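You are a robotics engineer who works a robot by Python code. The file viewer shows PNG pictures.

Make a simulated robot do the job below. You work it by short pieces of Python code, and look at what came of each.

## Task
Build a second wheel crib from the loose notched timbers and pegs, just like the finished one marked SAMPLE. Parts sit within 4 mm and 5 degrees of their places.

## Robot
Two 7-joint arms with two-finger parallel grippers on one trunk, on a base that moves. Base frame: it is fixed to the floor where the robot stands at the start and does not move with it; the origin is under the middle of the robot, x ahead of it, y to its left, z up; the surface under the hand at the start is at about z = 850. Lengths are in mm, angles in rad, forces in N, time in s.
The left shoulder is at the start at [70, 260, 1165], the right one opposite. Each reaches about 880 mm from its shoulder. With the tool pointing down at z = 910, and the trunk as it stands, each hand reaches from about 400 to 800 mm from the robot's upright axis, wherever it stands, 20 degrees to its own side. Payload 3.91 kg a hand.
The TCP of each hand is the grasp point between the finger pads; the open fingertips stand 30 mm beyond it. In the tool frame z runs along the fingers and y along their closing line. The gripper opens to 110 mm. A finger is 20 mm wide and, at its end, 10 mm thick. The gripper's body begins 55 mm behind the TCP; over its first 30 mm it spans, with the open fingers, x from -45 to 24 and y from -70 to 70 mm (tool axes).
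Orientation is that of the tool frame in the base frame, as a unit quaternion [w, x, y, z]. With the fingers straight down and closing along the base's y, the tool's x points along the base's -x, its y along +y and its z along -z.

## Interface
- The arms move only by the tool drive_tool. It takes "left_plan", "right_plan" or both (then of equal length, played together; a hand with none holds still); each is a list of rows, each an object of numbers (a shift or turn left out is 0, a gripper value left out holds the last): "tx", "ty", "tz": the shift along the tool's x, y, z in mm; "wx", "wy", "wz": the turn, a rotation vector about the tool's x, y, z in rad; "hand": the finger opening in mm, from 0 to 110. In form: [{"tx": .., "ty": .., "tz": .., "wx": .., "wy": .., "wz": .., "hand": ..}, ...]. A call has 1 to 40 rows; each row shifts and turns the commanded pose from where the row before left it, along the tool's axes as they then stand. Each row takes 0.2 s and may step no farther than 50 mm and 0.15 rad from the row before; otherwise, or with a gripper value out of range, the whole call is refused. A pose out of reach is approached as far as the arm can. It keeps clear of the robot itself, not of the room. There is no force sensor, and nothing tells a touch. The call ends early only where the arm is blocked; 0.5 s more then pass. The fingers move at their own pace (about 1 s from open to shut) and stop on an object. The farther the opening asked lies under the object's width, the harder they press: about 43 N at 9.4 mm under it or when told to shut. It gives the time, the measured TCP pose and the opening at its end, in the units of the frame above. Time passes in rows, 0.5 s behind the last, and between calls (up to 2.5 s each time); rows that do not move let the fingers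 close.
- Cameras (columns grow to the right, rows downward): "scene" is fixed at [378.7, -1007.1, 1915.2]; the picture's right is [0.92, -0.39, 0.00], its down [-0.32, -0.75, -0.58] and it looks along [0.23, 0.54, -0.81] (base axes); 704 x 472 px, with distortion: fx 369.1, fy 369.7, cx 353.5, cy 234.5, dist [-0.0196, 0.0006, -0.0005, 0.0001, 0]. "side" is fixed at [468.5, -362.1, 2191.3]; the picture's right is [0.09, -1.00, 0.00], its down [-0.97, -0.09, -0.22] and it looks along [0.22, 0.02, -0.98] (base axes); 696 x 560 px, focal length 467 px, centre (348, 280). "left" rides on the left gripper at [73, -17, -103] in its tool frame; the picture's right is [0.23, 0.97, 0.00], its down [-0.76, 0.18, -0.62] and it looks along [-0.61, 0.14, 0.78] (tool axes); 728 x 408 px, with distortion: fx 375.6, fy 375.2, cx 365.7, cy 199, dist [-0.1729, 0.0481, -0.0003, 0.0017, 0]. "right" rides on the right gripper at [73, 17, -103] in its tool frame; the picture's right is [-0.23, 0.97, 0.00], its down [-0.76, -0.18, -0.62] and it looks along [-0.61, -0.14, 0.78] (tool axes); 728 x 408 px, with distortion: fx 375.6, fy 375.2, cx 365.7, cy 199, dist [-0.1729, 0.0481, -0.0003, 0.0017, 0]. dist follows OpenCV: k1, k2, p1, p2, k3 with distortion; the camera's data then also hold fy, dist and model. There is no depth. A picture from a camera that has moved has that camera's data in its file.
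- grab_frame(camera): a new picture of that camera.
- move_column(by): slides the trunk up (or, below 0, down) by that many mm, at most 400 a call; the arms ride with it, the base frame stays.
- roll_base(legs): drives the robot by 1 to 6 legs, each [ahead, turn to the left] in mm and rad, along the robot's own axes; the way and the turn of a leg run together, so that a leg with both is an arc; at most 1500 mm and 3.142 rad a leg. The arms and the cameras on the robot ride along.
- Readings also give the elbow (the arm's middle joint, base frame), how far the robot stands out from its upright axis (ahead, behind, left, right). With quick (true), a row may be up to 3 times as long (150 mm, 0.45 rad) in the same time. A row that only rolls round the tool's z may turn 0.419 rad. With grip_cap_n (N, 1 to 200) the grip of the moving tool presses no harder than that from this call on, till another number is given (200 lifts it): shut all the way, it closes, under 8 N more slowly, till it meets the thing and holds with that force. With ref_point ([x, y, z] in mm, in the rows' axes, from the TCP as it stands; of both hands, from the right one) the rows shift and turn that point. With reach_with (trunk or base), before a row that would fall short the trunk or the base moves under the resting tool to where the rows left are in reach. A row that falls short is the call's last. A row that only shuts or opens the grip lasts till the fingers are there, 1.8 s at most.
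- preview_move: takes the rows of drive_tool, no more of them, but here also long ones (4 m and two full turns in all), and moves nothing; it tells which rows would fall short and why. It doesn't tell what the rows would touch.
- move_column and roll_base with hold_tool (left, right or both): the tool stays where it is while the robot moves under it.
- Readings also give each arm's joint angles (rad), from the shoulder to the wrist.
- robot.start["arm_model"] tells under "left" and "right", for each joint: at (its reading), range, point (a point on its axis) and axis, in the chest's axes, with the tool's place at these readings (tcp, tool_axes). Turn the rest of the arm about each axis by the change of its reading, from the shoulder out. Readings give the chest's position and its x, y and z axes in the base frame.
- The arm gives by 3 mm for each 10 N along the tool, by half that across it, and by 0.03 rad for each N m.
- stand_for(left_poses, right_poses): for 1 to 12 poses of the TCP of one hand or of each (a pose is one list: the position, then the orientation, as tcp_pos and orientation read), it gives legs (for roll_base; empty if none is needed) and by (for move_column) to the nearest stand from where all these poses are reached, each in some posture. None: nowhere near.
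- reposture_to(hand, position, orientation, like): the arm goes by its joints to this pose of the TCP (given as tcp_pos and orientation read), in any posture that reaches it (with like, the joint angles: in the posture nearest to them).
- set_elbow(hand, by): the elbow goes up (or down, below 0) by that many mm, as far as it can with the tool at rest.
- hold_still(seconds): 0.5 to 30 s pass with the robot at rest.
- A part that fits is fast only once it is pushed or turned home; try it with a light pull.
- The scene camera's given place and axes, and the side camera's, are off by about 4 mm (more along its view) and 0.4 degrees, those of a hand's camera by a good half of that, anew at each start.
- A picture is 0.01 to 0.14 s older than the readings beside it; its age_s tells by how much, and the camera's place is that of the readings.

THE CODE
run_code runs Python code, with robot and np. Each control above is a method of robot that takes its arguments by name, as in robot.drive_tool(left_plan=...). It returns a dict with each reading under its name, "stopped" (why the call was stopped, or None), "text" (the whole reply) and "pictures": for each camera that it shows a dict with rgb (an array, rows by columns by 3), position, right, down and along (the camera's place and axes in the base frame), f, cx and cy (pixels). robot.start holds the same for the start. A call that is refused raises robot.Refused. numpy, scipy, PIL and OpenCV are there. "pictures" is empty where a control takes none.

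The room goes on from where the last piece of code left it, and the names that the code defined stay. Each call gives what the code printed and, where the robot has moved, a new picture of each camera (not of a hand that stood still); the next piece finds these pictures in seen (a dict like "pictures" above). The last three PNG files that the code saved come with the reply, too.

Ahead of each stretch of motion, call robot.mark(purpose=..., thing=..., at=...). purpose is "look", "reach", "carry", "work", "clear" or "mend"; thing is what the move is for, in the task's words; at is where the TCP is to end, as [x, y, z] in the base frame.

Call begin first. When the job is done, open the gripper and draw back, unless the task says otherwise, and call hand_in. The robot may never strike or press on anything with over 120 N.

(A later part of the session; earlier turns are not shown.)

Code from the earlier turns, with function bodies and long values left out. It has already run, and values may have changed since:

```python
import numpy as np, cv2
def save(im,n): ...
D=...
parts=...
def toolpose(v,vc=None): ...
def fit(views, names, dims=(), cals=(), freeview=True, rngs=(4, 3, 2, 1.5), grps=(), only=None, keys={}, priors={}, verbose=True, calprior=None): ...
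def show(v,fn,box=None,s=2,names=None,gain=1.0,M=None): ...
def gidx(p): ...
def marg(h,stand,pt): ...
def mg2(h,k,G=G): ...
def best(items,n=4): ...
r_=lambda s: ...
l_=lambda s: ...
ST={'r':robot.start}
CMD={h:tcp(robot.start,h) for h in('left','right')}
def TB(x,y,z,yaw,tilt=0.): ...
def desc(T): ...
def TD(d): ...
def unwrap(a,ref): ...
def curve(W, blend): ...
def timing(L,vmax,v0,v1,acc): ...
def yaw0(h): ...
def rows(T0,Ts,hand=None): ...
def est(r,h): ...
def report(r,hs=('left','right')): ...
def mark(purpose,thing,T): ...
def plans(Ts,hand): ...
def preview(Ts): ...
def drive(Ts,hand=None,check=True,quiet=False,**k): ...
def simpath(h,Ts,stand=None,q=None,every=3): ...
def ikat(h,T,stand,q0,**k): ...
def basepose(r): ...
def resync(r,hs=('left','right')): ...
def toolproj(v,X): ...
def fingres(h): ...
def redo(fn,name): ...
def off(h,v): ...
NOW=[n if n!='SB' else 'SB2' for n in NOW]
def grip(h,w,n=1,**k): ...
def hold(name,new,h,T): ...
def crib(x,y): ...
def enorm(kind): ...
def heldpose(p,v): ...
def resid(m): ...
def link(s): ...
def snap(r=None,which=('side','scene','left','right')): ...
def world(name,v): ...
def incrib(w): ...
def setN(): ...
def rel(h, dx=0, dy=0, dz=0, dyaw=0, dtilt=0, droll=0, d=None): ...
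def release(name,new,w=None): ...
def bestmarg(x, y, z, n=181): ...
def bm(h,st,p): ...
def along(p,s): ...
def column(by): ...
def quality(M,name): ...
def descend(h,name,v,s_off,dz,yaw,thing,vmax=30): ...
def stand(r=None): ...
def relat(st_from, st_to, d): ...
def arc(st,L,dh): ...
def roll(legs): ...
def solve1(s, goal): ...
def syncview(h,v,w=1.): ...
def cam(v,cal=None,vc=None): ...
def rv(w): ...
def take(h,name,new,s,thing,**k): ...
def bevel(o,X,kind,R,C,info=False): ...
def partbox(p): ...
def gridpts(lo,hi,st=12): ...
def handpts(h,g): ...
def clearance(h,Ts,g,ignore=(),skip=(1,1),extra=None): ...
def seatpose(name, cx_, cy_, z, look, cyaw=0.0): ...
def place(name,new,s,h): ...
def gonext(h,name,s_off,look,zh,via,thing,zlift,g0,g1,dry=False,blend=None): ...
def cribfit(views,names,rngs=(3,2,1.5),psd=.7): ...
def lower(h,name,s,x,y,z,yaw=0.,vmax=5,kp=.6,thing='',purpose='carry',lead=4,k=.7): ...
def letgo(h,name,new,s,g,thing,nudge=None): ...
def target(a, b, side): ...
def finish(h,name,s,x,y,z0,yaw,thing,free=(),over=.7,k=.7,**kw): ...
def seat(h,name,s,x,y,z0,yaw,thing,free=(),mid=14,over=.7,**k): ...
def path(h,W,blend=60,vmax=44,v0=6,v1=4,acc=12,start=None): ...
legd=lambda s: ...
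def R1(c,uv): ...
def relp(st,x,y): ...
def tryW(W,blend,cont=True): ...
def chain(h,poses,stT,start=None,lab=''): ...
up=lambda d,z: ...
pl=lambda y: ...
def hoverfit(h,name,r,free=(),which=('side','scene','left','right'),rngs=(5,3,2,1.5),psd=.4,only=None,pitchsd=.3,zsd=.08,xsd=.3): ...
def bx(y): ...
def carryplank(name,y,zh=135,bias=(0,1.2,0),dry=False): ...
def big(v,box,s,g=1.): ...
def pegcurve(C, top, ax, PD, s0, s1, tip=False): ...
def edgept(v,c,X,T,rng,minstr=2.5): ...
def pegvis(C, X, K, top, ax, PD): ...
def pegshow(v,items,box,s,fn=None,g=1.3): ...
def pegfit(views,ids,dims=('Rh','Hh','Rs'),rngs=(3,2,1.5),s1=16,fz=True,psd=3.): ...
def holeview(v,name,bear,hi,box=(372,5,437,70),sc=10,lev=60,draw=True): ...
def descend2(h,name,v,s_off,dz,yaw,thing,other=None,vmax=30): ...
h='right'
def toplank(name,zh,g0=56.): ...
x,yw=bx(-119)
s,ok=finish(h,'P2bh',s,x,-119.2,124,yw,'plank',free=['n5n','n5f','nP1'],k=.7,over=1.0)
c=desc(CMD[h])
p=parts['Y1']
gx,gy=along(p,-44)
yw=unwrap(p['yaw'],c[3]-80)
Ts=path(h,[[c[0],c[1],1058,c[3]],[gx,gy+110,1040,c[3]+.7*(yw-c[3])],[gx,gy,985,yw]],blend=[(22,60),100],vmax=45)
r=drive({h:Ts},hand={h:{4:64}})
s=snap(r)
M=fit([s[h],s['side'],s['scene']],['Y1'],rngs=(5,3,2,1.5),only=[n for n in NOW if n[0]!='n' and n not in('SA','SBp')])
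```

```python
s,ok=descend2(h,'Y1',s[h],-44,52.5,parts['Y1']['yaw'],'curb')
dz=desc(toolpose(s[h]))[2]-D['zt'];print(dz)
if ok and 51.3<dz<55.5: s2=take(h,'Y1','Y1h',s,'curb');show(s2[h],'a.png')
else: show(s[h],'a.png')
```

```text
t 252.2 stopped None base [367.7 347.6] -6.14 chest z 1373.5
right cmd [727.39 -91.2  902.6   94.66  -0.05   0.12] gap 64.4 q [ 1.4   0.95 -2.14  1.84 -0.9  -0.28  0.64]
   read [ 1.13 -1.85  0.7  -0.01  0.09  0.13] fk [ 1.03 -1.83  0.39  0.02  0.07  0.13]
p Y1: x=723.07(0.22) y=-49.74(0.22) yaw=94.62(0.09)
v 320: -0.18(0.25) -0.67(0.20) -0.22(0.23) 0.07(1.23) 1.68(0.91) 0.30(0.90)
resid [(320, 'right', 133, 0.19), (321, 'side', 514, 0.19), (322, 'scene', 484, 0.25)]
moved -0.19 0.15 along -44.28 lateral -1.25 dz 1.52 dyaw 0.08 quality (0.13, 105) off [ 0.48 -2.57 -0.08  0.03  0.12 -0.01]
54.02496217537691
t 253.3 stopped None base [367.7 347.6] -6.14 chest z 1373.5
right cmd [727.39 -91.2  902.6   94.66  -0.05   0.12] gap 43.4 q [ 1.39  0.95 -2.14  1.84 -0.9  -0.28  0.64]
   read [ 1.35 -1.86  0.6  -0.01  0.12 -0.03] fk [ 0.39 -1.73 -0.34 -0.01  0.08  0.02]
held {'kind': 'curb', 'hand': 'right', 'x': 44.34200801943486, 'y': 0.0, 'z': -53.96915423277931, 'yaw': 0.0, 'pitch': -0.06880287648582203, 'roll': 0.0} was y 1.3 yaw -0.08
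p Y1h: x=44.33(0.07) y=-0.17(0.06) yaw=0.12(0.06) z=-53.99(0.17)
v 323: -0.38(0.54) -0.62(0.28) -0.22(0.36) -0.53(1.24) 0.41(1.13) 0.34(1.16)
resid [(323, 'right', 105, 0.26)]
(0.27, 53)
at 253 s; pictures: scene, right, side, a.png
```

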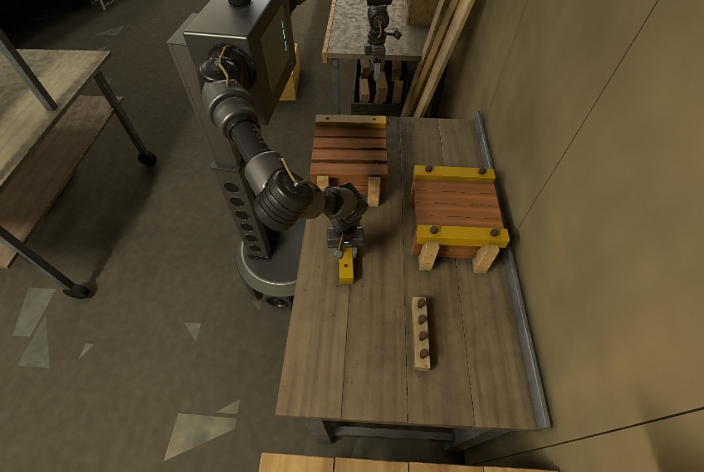

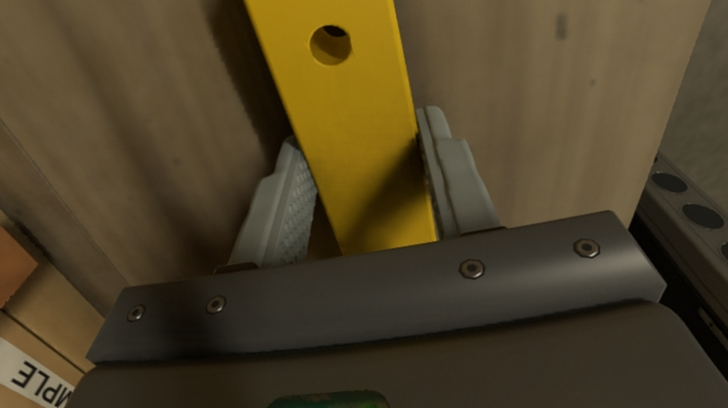

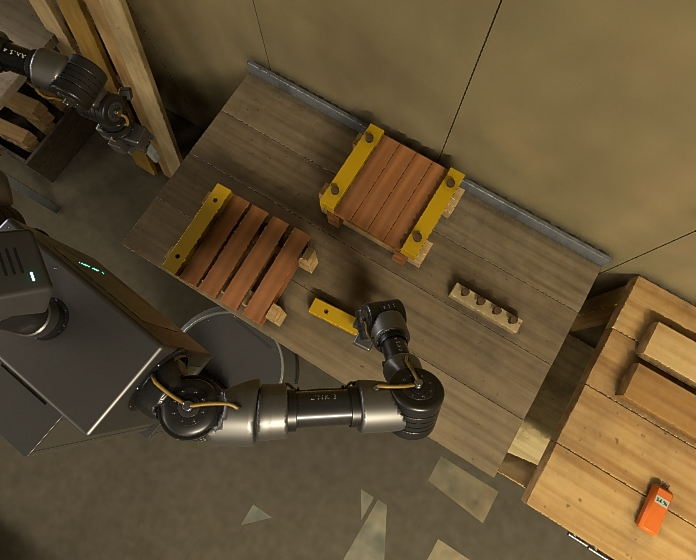

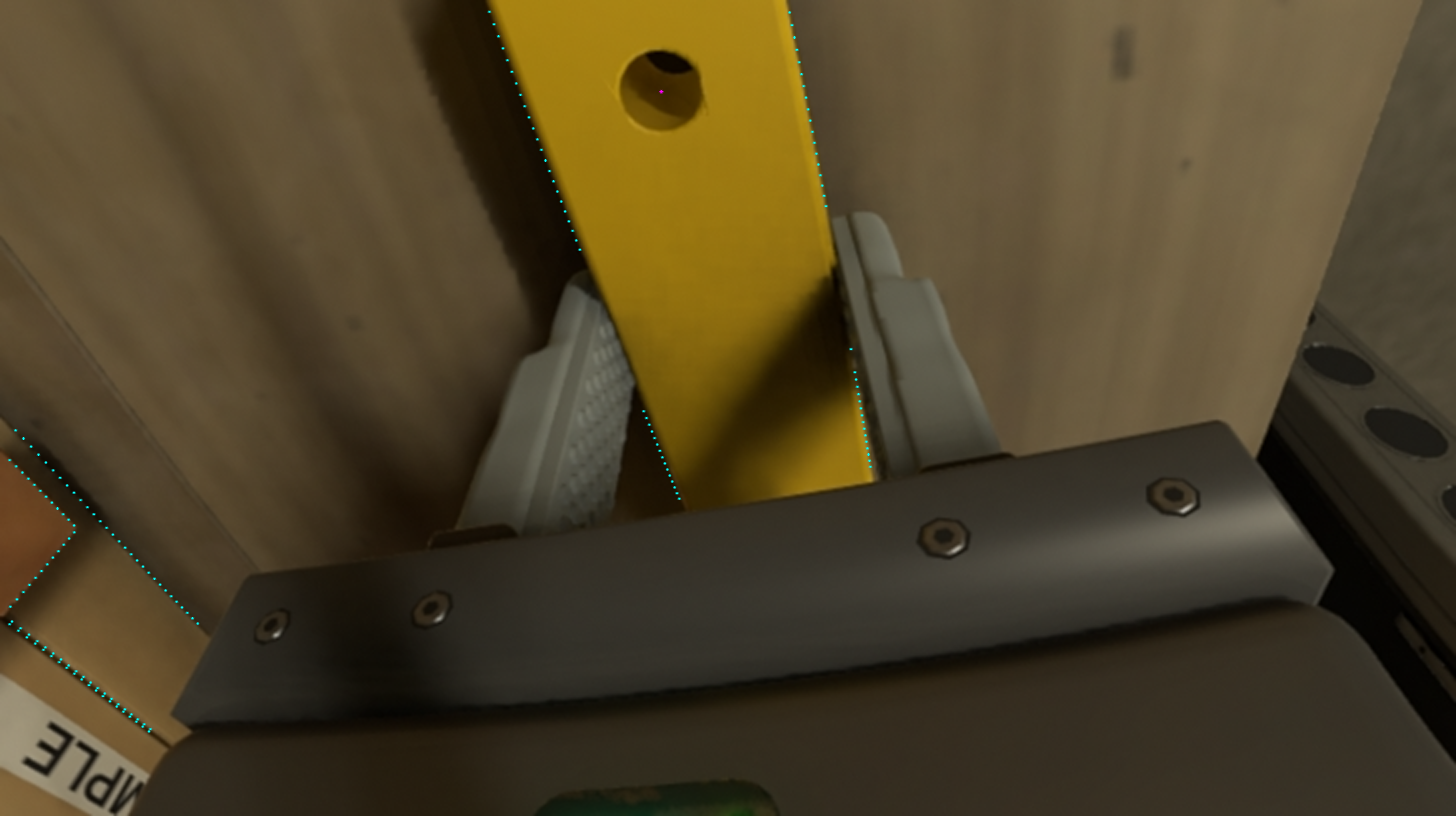

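```python
c=desc(CMD[h]);x,yw=bx(-150);sp=seatpose('Y1h',x,-173,144,180,yw)+[0,1,0,0,0,0];y1=unwrap(sp[3],c[3]+90)
W=[[c[0],c[1]-5,990,c[3]+8],[760,20,1062,c[3]+.8*(y1-c[3])],[sp[0],sp[1],1068,y1],sp]
Ts=path(h,W,blend=[(50,60),70,(45,20)],vmax=42);print(len(Ts));clearance(h,Ts,44);pr=preview({h:Ts})
if pr['text'].startswith('every'):
    mark('carry','curb',Ts[-1]);r=drive({h:Ts})
    s,M=hoverfit(h,'Y1h',r,free=['n5n','n5f','nP0','nP1'],psd=.25,pitchsd=.5)
    show(s['right'],'a.png');show(s['scene'],'b.png',box=(300,120,400,210),s=10);show(s['side'],'c.png',box=(150,160,360,340),s=5)
```

```text
16
clear n3n:62 n3n:61 n3n:60 n3n:54 n5n:42 n5n:32 n5n:30 n5n:29 n5n:32 n5n:38 n5n:44 n5n:39 n5n:28 nP0:23 nP0:10 nP0:3
every row is in reach
t 256.9 stopped None base [367.7 347.7] -6.14 chest z 1378.5
right cmd [ 768.12  138.52 1046.49 -178.46    0.07    0.  ] gap 43.4 q [ 1.68  0.39 -2.01  2.1  -1.17 -0.11 -0.03]
   read [ 1.58 -1.43 -0.49 -0.25  0.16  0.05] fk [ 1.75 -0.71 -0.92 -0.15  0.18  0.15]
p Y1h: x=44.39(0.07) y=-0.25(0.05) z=-53.95(0.08) yaw=0.06(0.04) pitch=-0.10(0.16)
p n5n: dx=0.03(0.22) dy=0.31(0.21) yaw=90.10(0.06)
p n5f: dx=0.23(0.12) dy=-0.04(0.14) yaw=89.85(0.04)
p nP0: dx=0.79(0.24) dy=-39.80(0.16) yaw=0.16(0.06)
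p nP1: dx=-0.37(0.13) dy=-23.88(0.14) yaw=0.19(0.05)
v 326: 0.74(0.18) 0.80(0.17) -0.57(0.22) 0.77(0.59) 1.54(0.65) 0.84(0.66)
v 327: 0.22(0.20) -0.76(0.17) 0.35(0.22) -0.13(0.70) 0.65(0.90) -0.10(0.69)
resid [(324, 'side', 415, 0.2), (325, 'scene', 400, 0.27), (326, 'left', 440, 0.23), (327, 'right', 383, 0.3)]
held in crib [   1.9  -173.65  143.94   -0.31    0.1    -0.07] (0.28, 126) off [ 1.99 -1.93 -0.02 -0.2   0.14  0.07]
   n5n [-89.97   0.31   0.1 ] (0.16, 11)
   n5f [90.23 -0.04 -0.15] (0.11, 49)
   nP0 [   0.79 -119.68    0.16] (0.21, 84)
   nP1 [ -0.37 -50.5    0.19] (0.27, 196)
at 257 s; pictures: scene, right, side, a.png, b.png, c.png
```

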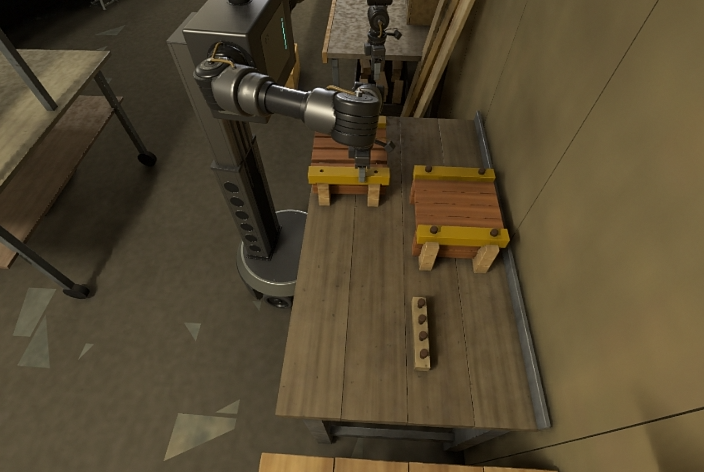

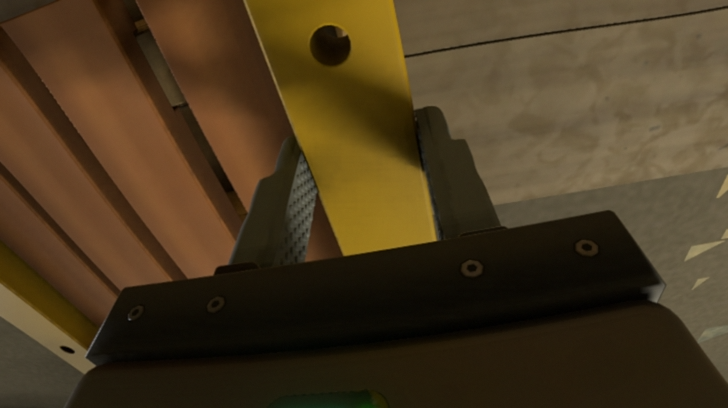

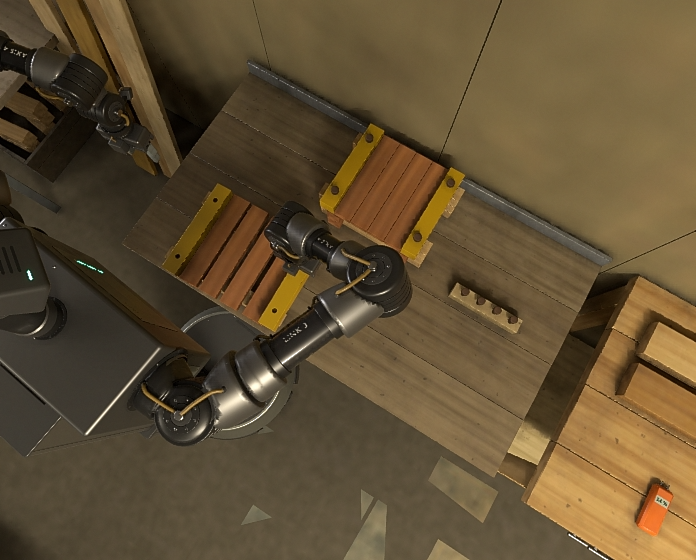

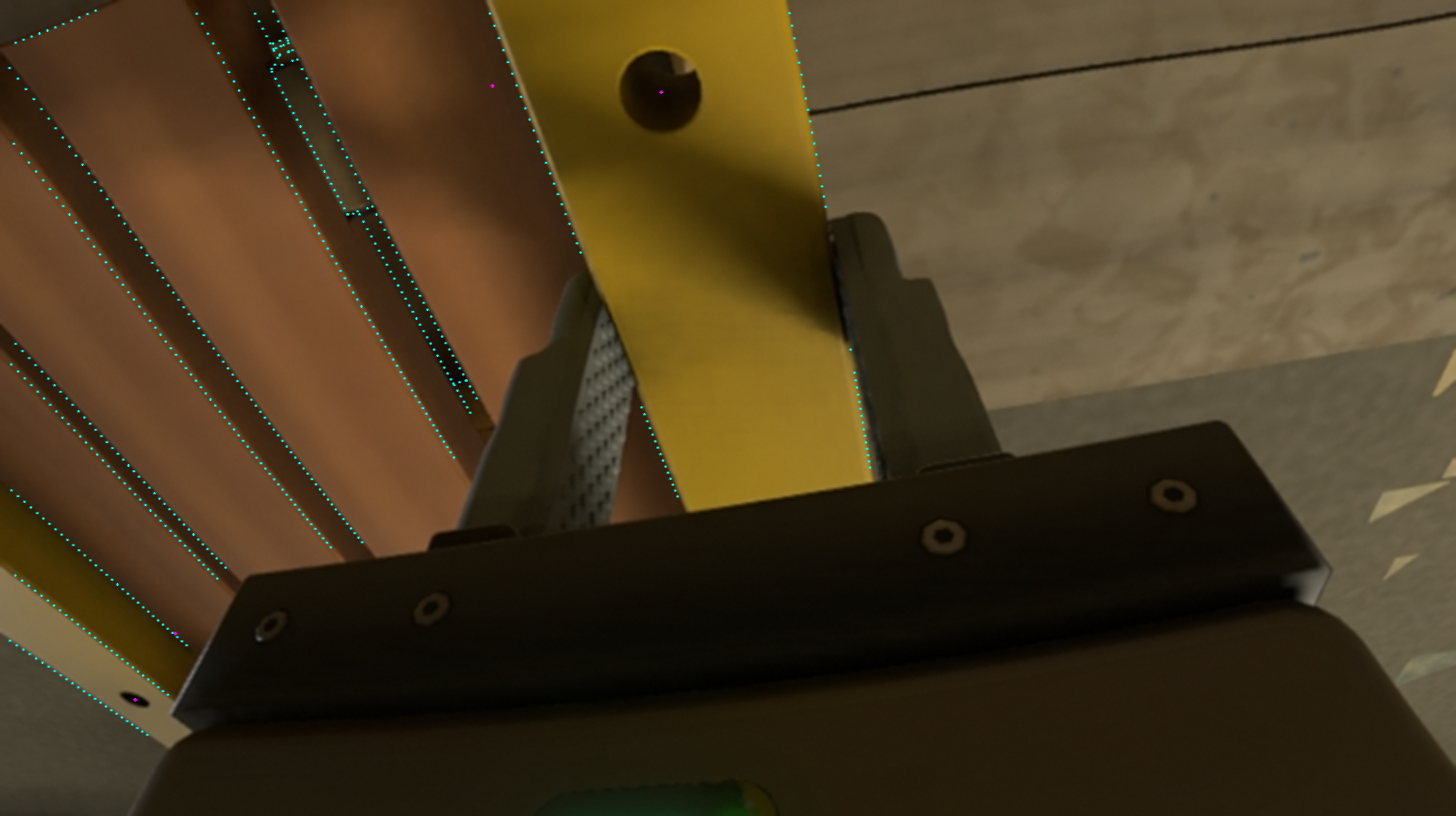

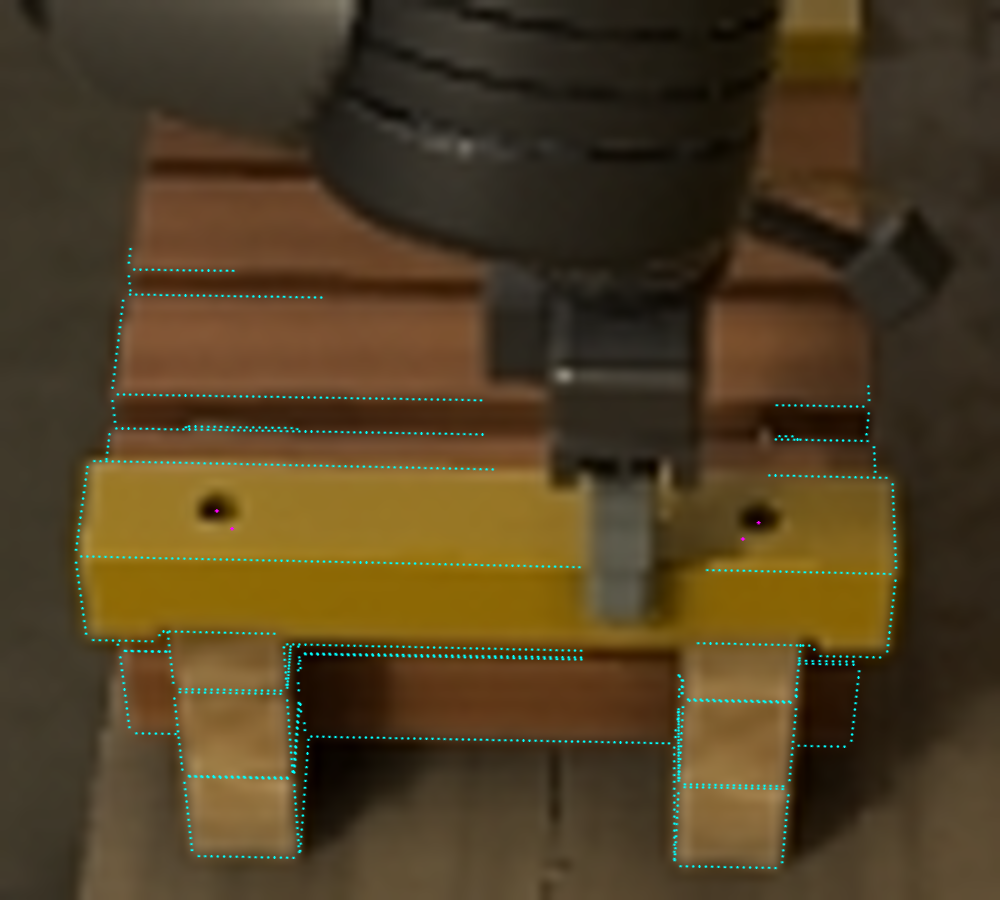

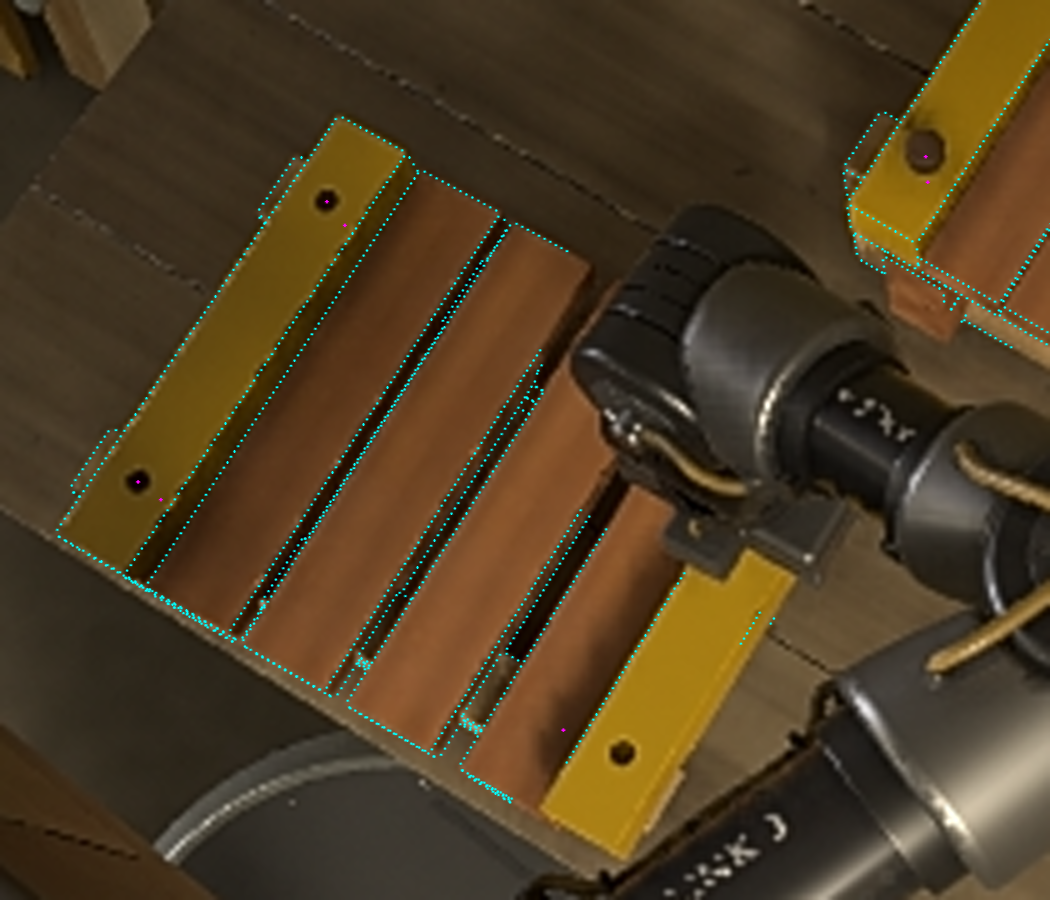

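```python
w=incrib(world('Y1h',s[h]));x,yw=bx(-140);dx=(x-w[0])*.85;dyaw=(yw-w[3])*.85;dz=137.2-w[2];dy=-126.1-w[1]
Ts=[TD(rel(h,dx*.8,0,dz*.55,dyaw*.8)),TD(rel(h,dx,1,dz,dyaw))]+[TD(rel(h,dx,dy*f,dz,dyaw)) for f in (.09,.2,.35,.52,.68,.82,.92,.98,1)]
mark('work','planks',Ts[-1]);r=drive({h:Ts})
ev=lambda e: eval(e,{},D) if isinstance(e,str) else e
def sety(n,y): parts[n]['dy']=y-ev(parts[n]['y'])
for n,y in (('nP0',-78.5),('nP1',-26.5),('nP2',25.5),('nP3',77.5)): sety(n,y)
s,M=hoverfit(h,'Y1h',r,free=['n5n','n5f','nP0','nP1','nP2','nP3','nCl'],psd=.6,pitchsd=.3)
show(s['right'],'a.png');show(s['scene'],'b.png',box=(300,100,400,210),s=10);show(s['side'],'c.png',box=(150,160,360,340),s=5)
```

```text
t 259.6 stopped None base [367.7 347.6] -6.14 chest z 1378.5
right cmd [ 765.15  186.   1039.75 -178.22    0.07    0.  ] gap 43.4 q [ 1.65  0.26 -1.99  2.07 -1.19 -0.12  0.06]
   read [ 1.57 -1.96 -2.45 -0.13  0.07 -0.09] fk [ 0.06 -2.17 -1.36 -0.21  0.05 -0.08]
p Y1h: x=44.43(0.07) y=-0.17(0.05) z=-53.92(0.08) yaw=0.09(0.04) pitch=0.21(0.17)
p n5n: dx=0.32(0.45) dy=0.59(0.32) yaw=90.15(0.13)
p n5f: dx=0.54(0.14) dy=0.09(0.15) yaw=89.91(0.05)
p nP0: dx=0.50(0.39) dy=1.46(0.21) yaw=0.05(0.12)
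p nP1: dx=-0.38(0.36) dy=0.01(0.23) yaw=0.12(0.11)
p nP2: dx=-0.44(0.17) dy=-1.10(0.28) yaw=0.31(0.13)
p nP3: dx=0.38(0.17) dy=-2.62(0.23) yaw=0.25(0.13)
p nCl: dx=0.07(0.12) dy=0.04(0.17) yaw=-0.09(0.09)
v 330: 0.49(0.22) 0.46(0.20) -0.81(0.27) 1.08(0.73) 0.82(0.78) 0.36(0.75)
v 331: -0.17(0.20) -0.26(0.18) 1.19(0.20) -0.60(0.88) -0.07(1.12) 0.70(1.03)
resid [(328, 'side', 446, 0.21), (329, 'scene', 416, 0.28), (330, 'left', 432, 0.26), (331, 'right', 267, 0.27)]
held in crib [  -0.65 -126.74  136.98    0.03    0.4     0.08] (0.23, 124) off [ 0.75 -2.12 -0.05 -0.13  0.12 -0.08]
   n5n [-89.68   0.59   0.15] (0.16, 10)
   n5f [90.54  0.09 -0.09] (0.1, 65)
   nP0 [  0.5  -78.42   0.05] (0.27, 95)
   nP1 [ -0.38 -26.62   0.12] (0.39, 153)
   nP2 [-0.44 25.53  0.31] (0.26, 108)
   nP3 [ 0.38 77.26  0.25] (0.13, 97)
   nCl [  0.07 127.64  -0.09] (0.35, 185)
at 260 s; pictures: scene, right, side, a.png, b.png, c.png
```

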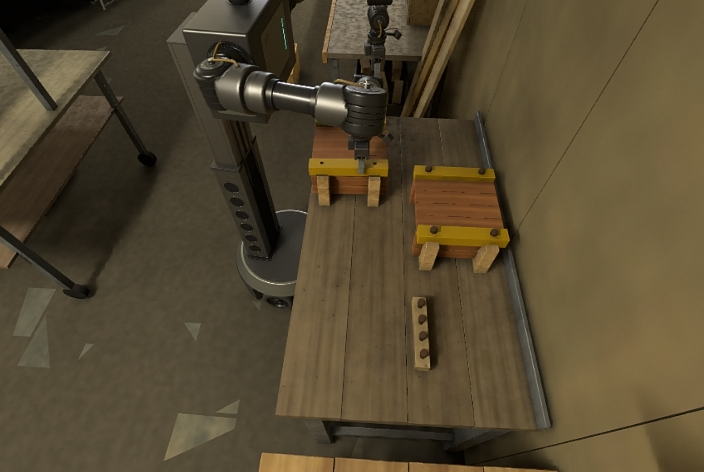

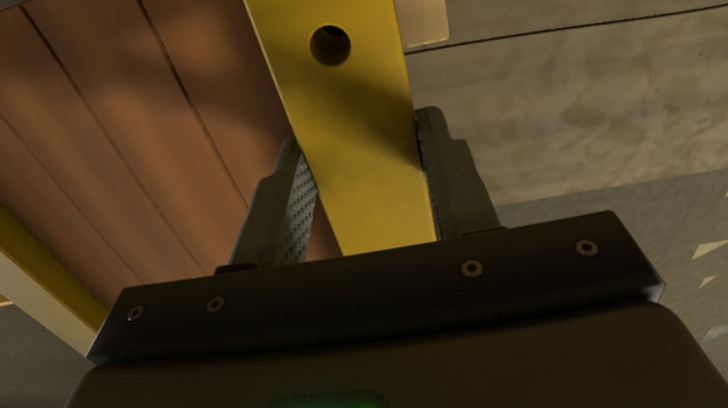

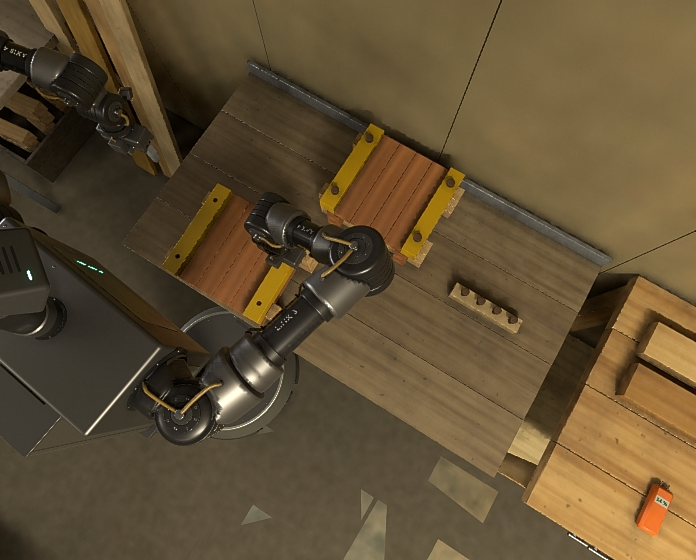

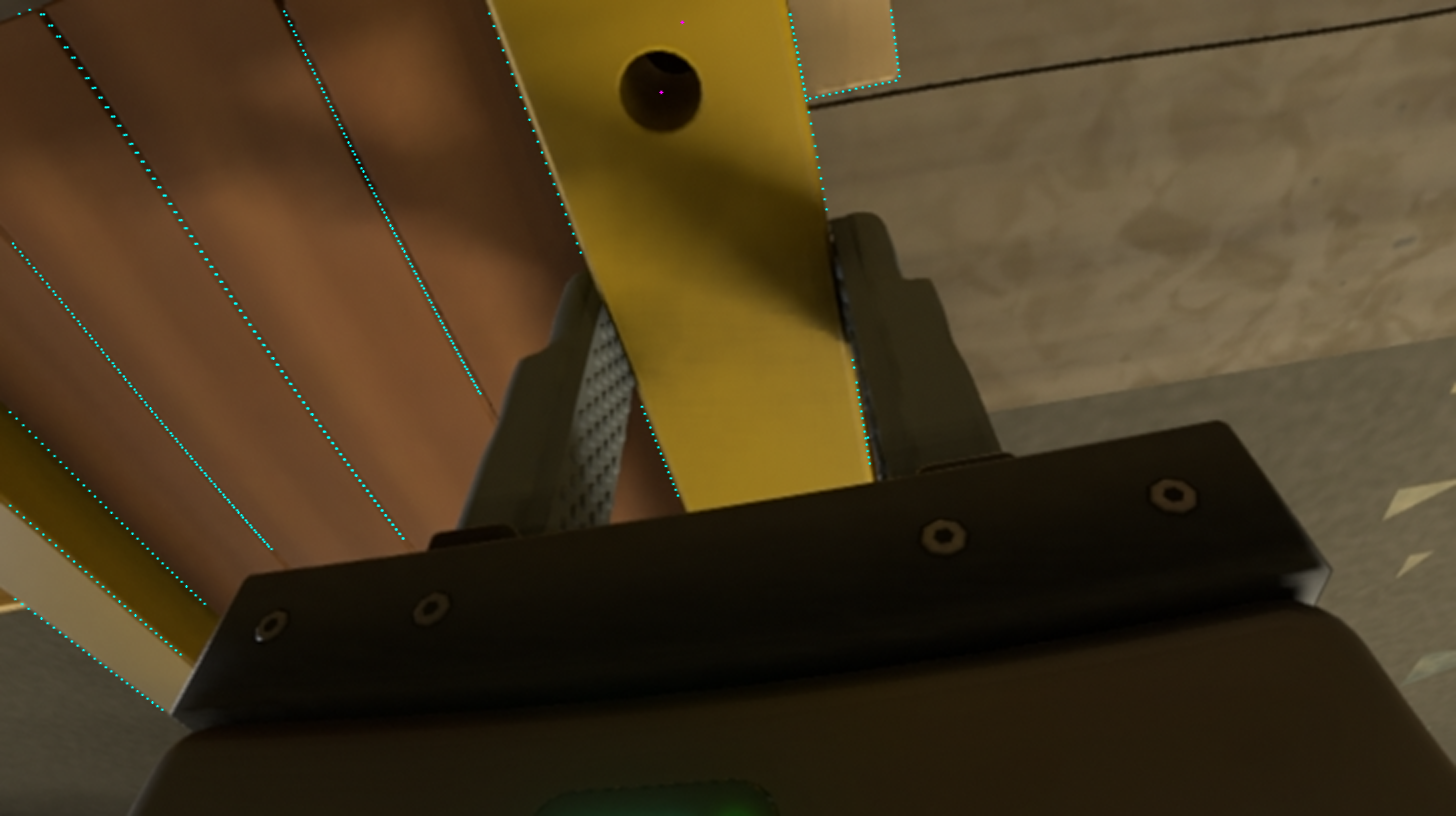

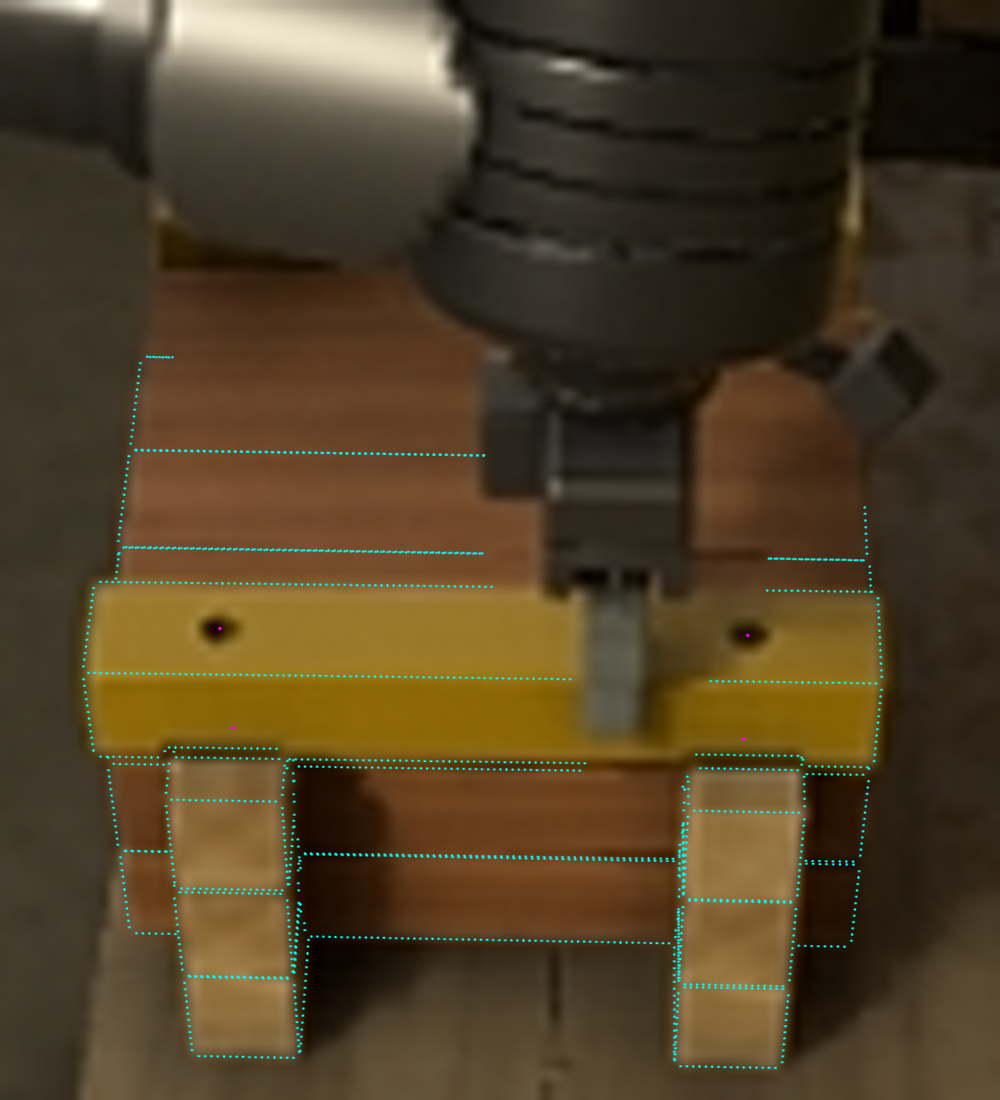

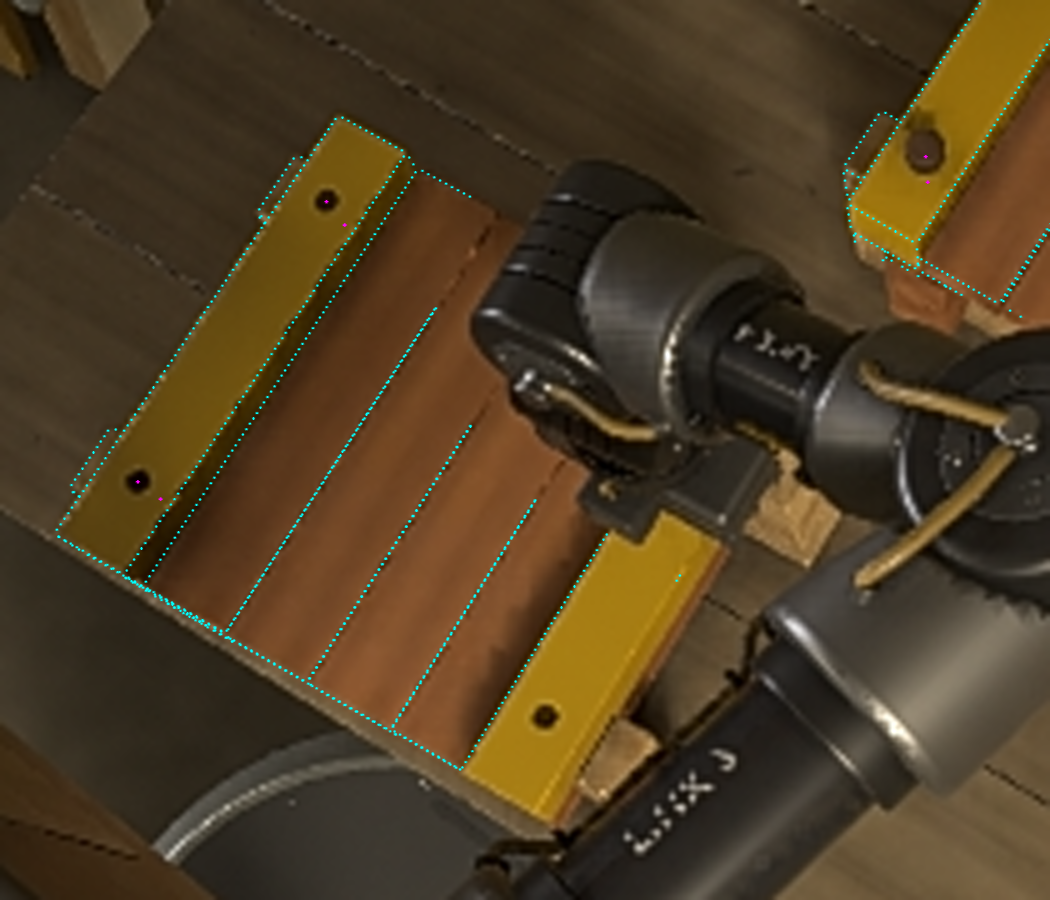

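```python
x,yw=bx(-127.6);print(x,yw)
s,ok=finish(h,'Y1h',s,x-.05,-126.7,124,0.1,'curb',free=['n5n','n5f','nP0'],k=.75,over=.5)
show(s['right'],'a.png');show(s['scene'],'b.png',box=(300,100,400,210),s=10)
save(np.hstack([holeview(s['right'],'Y1h','n5f',0,box=(298,13,363,78),draw=dr,sc=8) for dr in (False,True)]),'c.png')
```

```text
0.5024834910413176 0.03129005473618918
t 261.1 stopped None base [367.7 347.6] -6.14 chest z 1379.9
right cmd [ 765.98  186.05 1026.27 -178.15   -0.05    0.  ] gap 43.4 q [ 1.62  0.26 -2.    2.04 -1.18 -0.12  0.03]
   read [ 0.57 -0.99  0.43 -0.22 -0.89  0.03] fk [-0.63 -1.56  1.75 -0.23 -0.95  0.07]
p Y1h: x=44.38(0.07) y=-0.15(0.05) z=-53.86(0.08) yaw=0.08(0.04) pitch=0.20(0.16)
p n5n: dx=0.33(0.24) dy=0.59(0.21) yaw=90.15(0.06)
p n5f: dx=0.45(0.13) dy=-0.12(0.12) yaw=89.96(0.04)
p nP0: dx=0.50(0.22) dy=1.48(0.15) yaw=0.06(0.06)
v 334: 0.54(0.18) 0.39(0.18) 0.24(0.22) 0.36(0.62) 1.60(0.66) 0.27(0.69)
v 335: 0.21(0.22) -0.92(0.15) 0.63(0.17) 0.05(0.76) 1.61(1.13) 0.11(1.10)
resid [(332, 'side', 448, 0.27), (333, 'scene', 426, 0.26), (334, 'left', 455, 0.31), (335, 'right', 288, 0.26)]
held in crib [  -1.04 -126.04  126.28   -0.02   -0.8     0.01] (0.22, 125) off [ 0.61 -1.54  1.74 -0.24 -0.95 -0.01]
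   n5n [-89.67   0.59   0.15] (0.04, 9)
   n5f [90.45 -0.12 -0.04] (0.09, 68)
   nP0 [  0.5  -78.4    0.06] (0.48, 96)
seated False
at 261 s; pictures: scene, right, side, a.png, b.png, c.png
```

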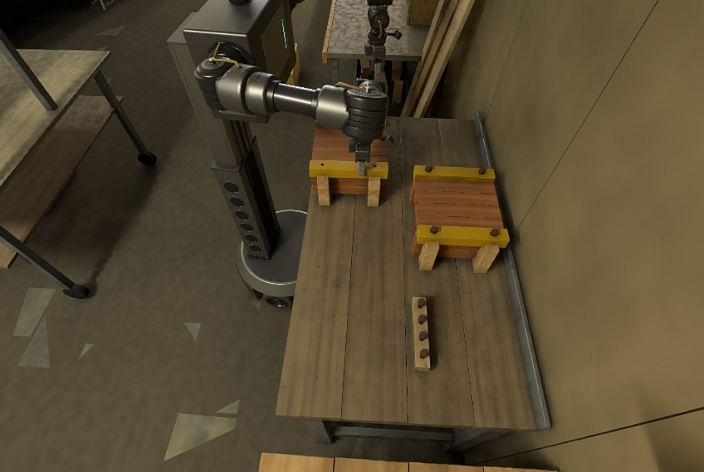

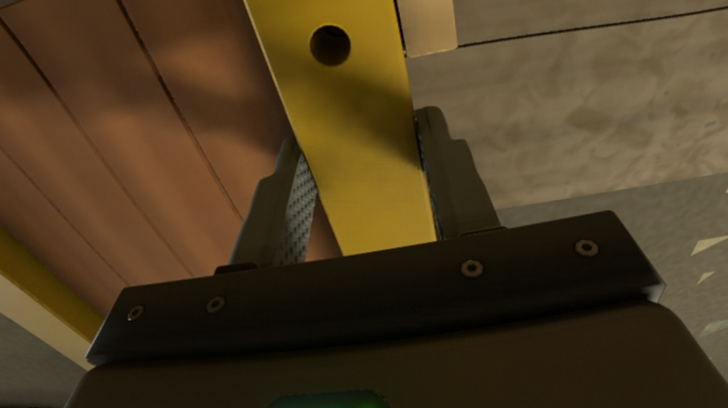

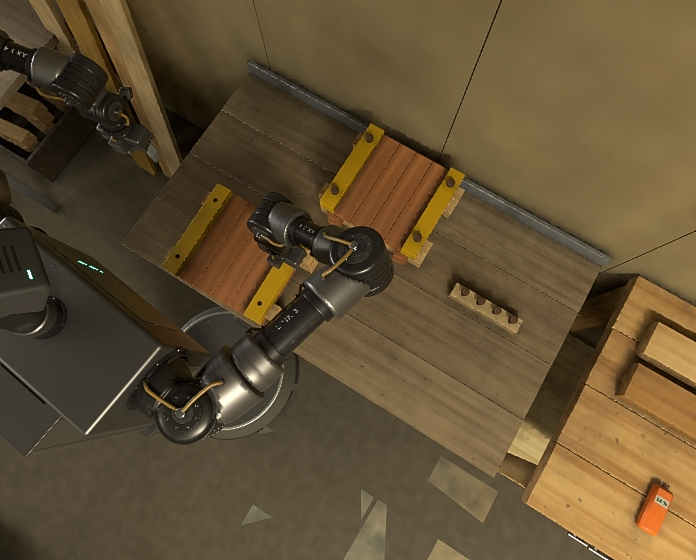

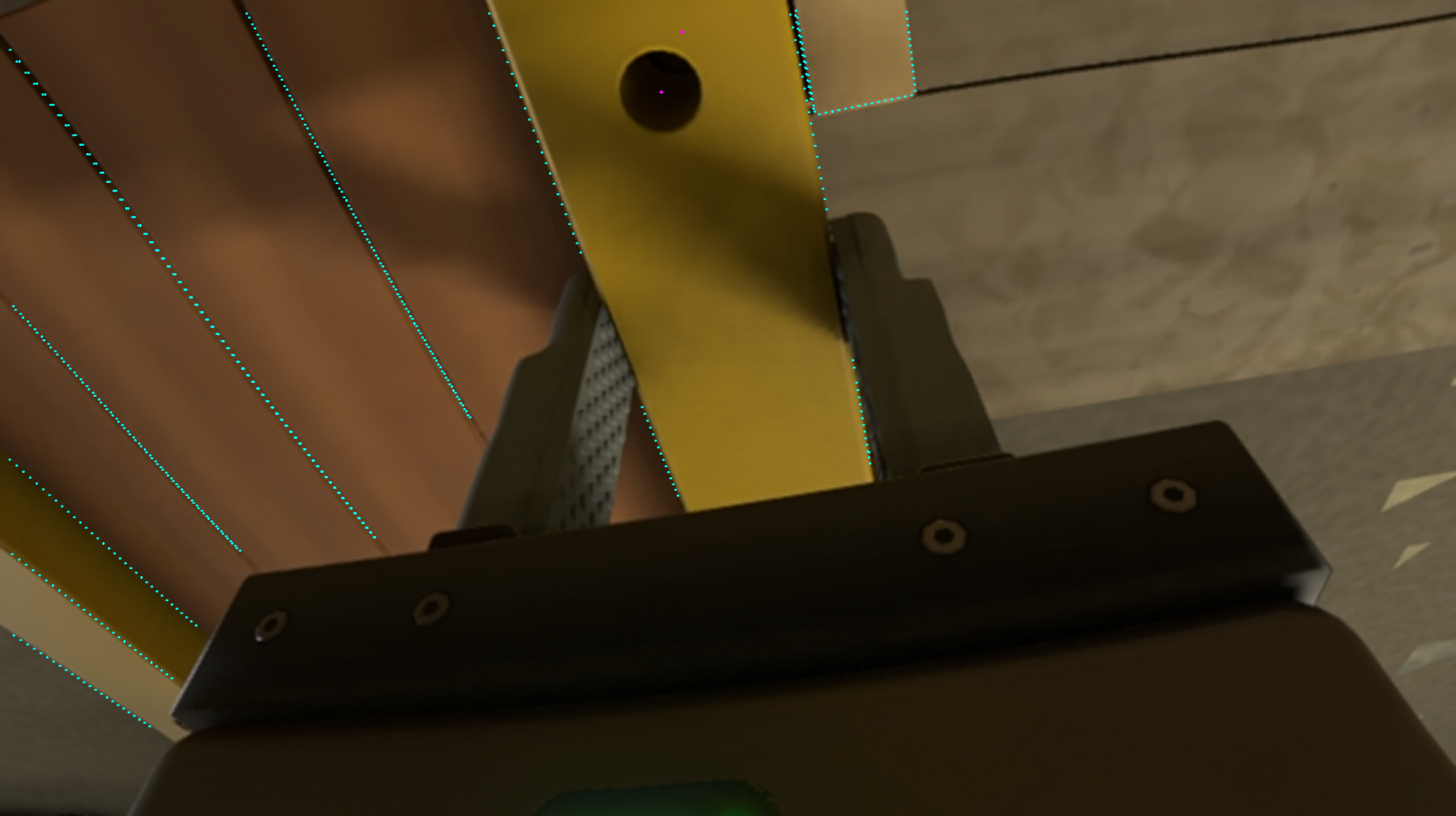

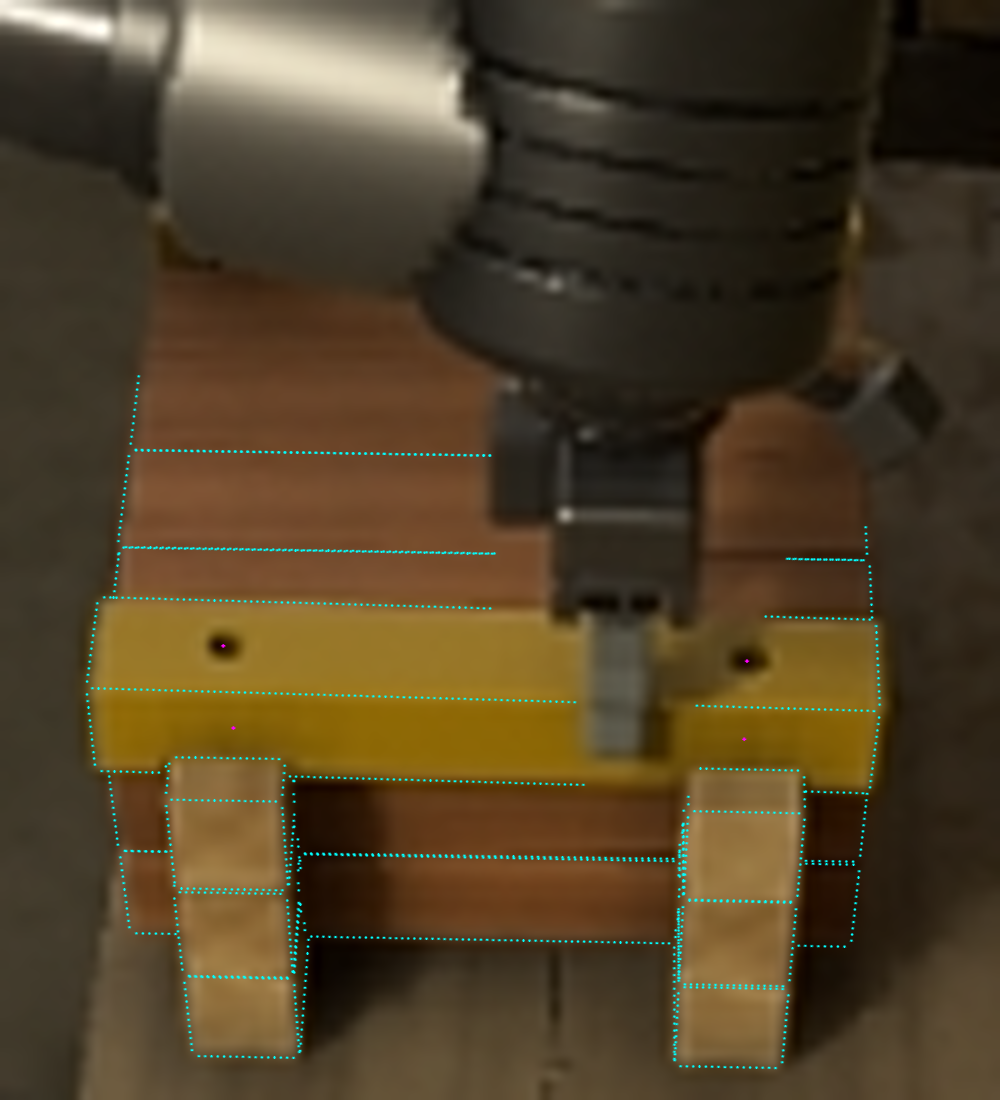

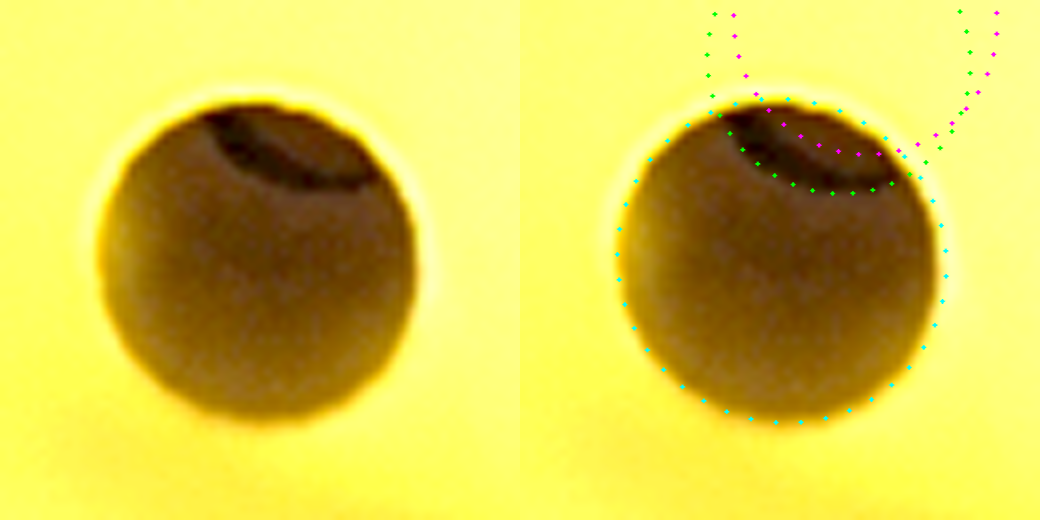

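```python
Ts=[TD(rel(h,1.5,-.8,.3,0.1)),TD(rel(h,1.5,-1.4,-.3,0.1))];mark('work','curb',Ts[-1]);r=drive({h:Ts})
s,M=hoverfit(h,'Y1h',r,free=['n5n','n5f','nP0'],psd=.25,rngs=(3,2,1.5))
show(s['right'],'a.png');show(s['scene'],'b.png',box=(300,100,400,210),s=10)
save(np.hstack([holeview(s['right'],'Y1h','n5f',0,box=(298,13,363,78),draw=dr,sc=8) for dr in (False,True)]),'c.png')
```

```text
t 261.7 stopped None base [367.6 347.6] -6.14 chest z 1379.5
right cmd [ 767.52  184.7  1025.97 -178.05   -0.05    0.  ] gap 43.4 q [ 1.62  0.26 -2.    2.04 -1.18 -0.14  0.03]
   read [ 0.73  0.31  1.13 -0.44  0.05 -0.  ] fk [-0.98  0.48  0.73 -0.32  0.03  0.04]
p Y1h: x=44.36(0.07) y=-0.15(0.05) z=-53.81(0.08) yaw=0.08(0.04) pitch=0.09(0.15)
p n5n: dx=0.33(0.24) dy=0.57(0.20) yaw=90.15(0.06)
p n5f: dx=0.48(0.11) dy=-0.24(0.12) yaw=89.98(0.03)
p nP0: dx=0.46(0.22) dy=1.44(0.15) yaw=0.07(0.06)
v 338: 1.13(0.18) -0.14(0.17) 0.30(0.22) 0.02(0.61) 1.14(0.66) 0.79(0.68)
v 339: 0.08(0.13) -0.43(0.13) -0.20(0.16) -0.48(0.71) 1.62(1.09) -0.21(0.93)
resid [(336, 'side', 446, 0.26), (337, 'scene', 432, 0.26), (338, 'left', 458, 0.31), (339, 'right', 310, 0.26)]
held in crib [   0.84 -126.62  124.14   -0.13    0.01    0.05] (0.23, 124) off [ 0.18 -0.79  0.49 -0.45 -0.02 -0.05]
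   n5n [-89.67   0.57   0.15] (0.04, 10)
   n5f [90.48 -0.24 -0.02] (0.1, 71)
   nP0 [  0.46 -78.44   0.07] (0.48, 97)
at 262 s; pictures: scene, side, a.png, b.png, c.png
```

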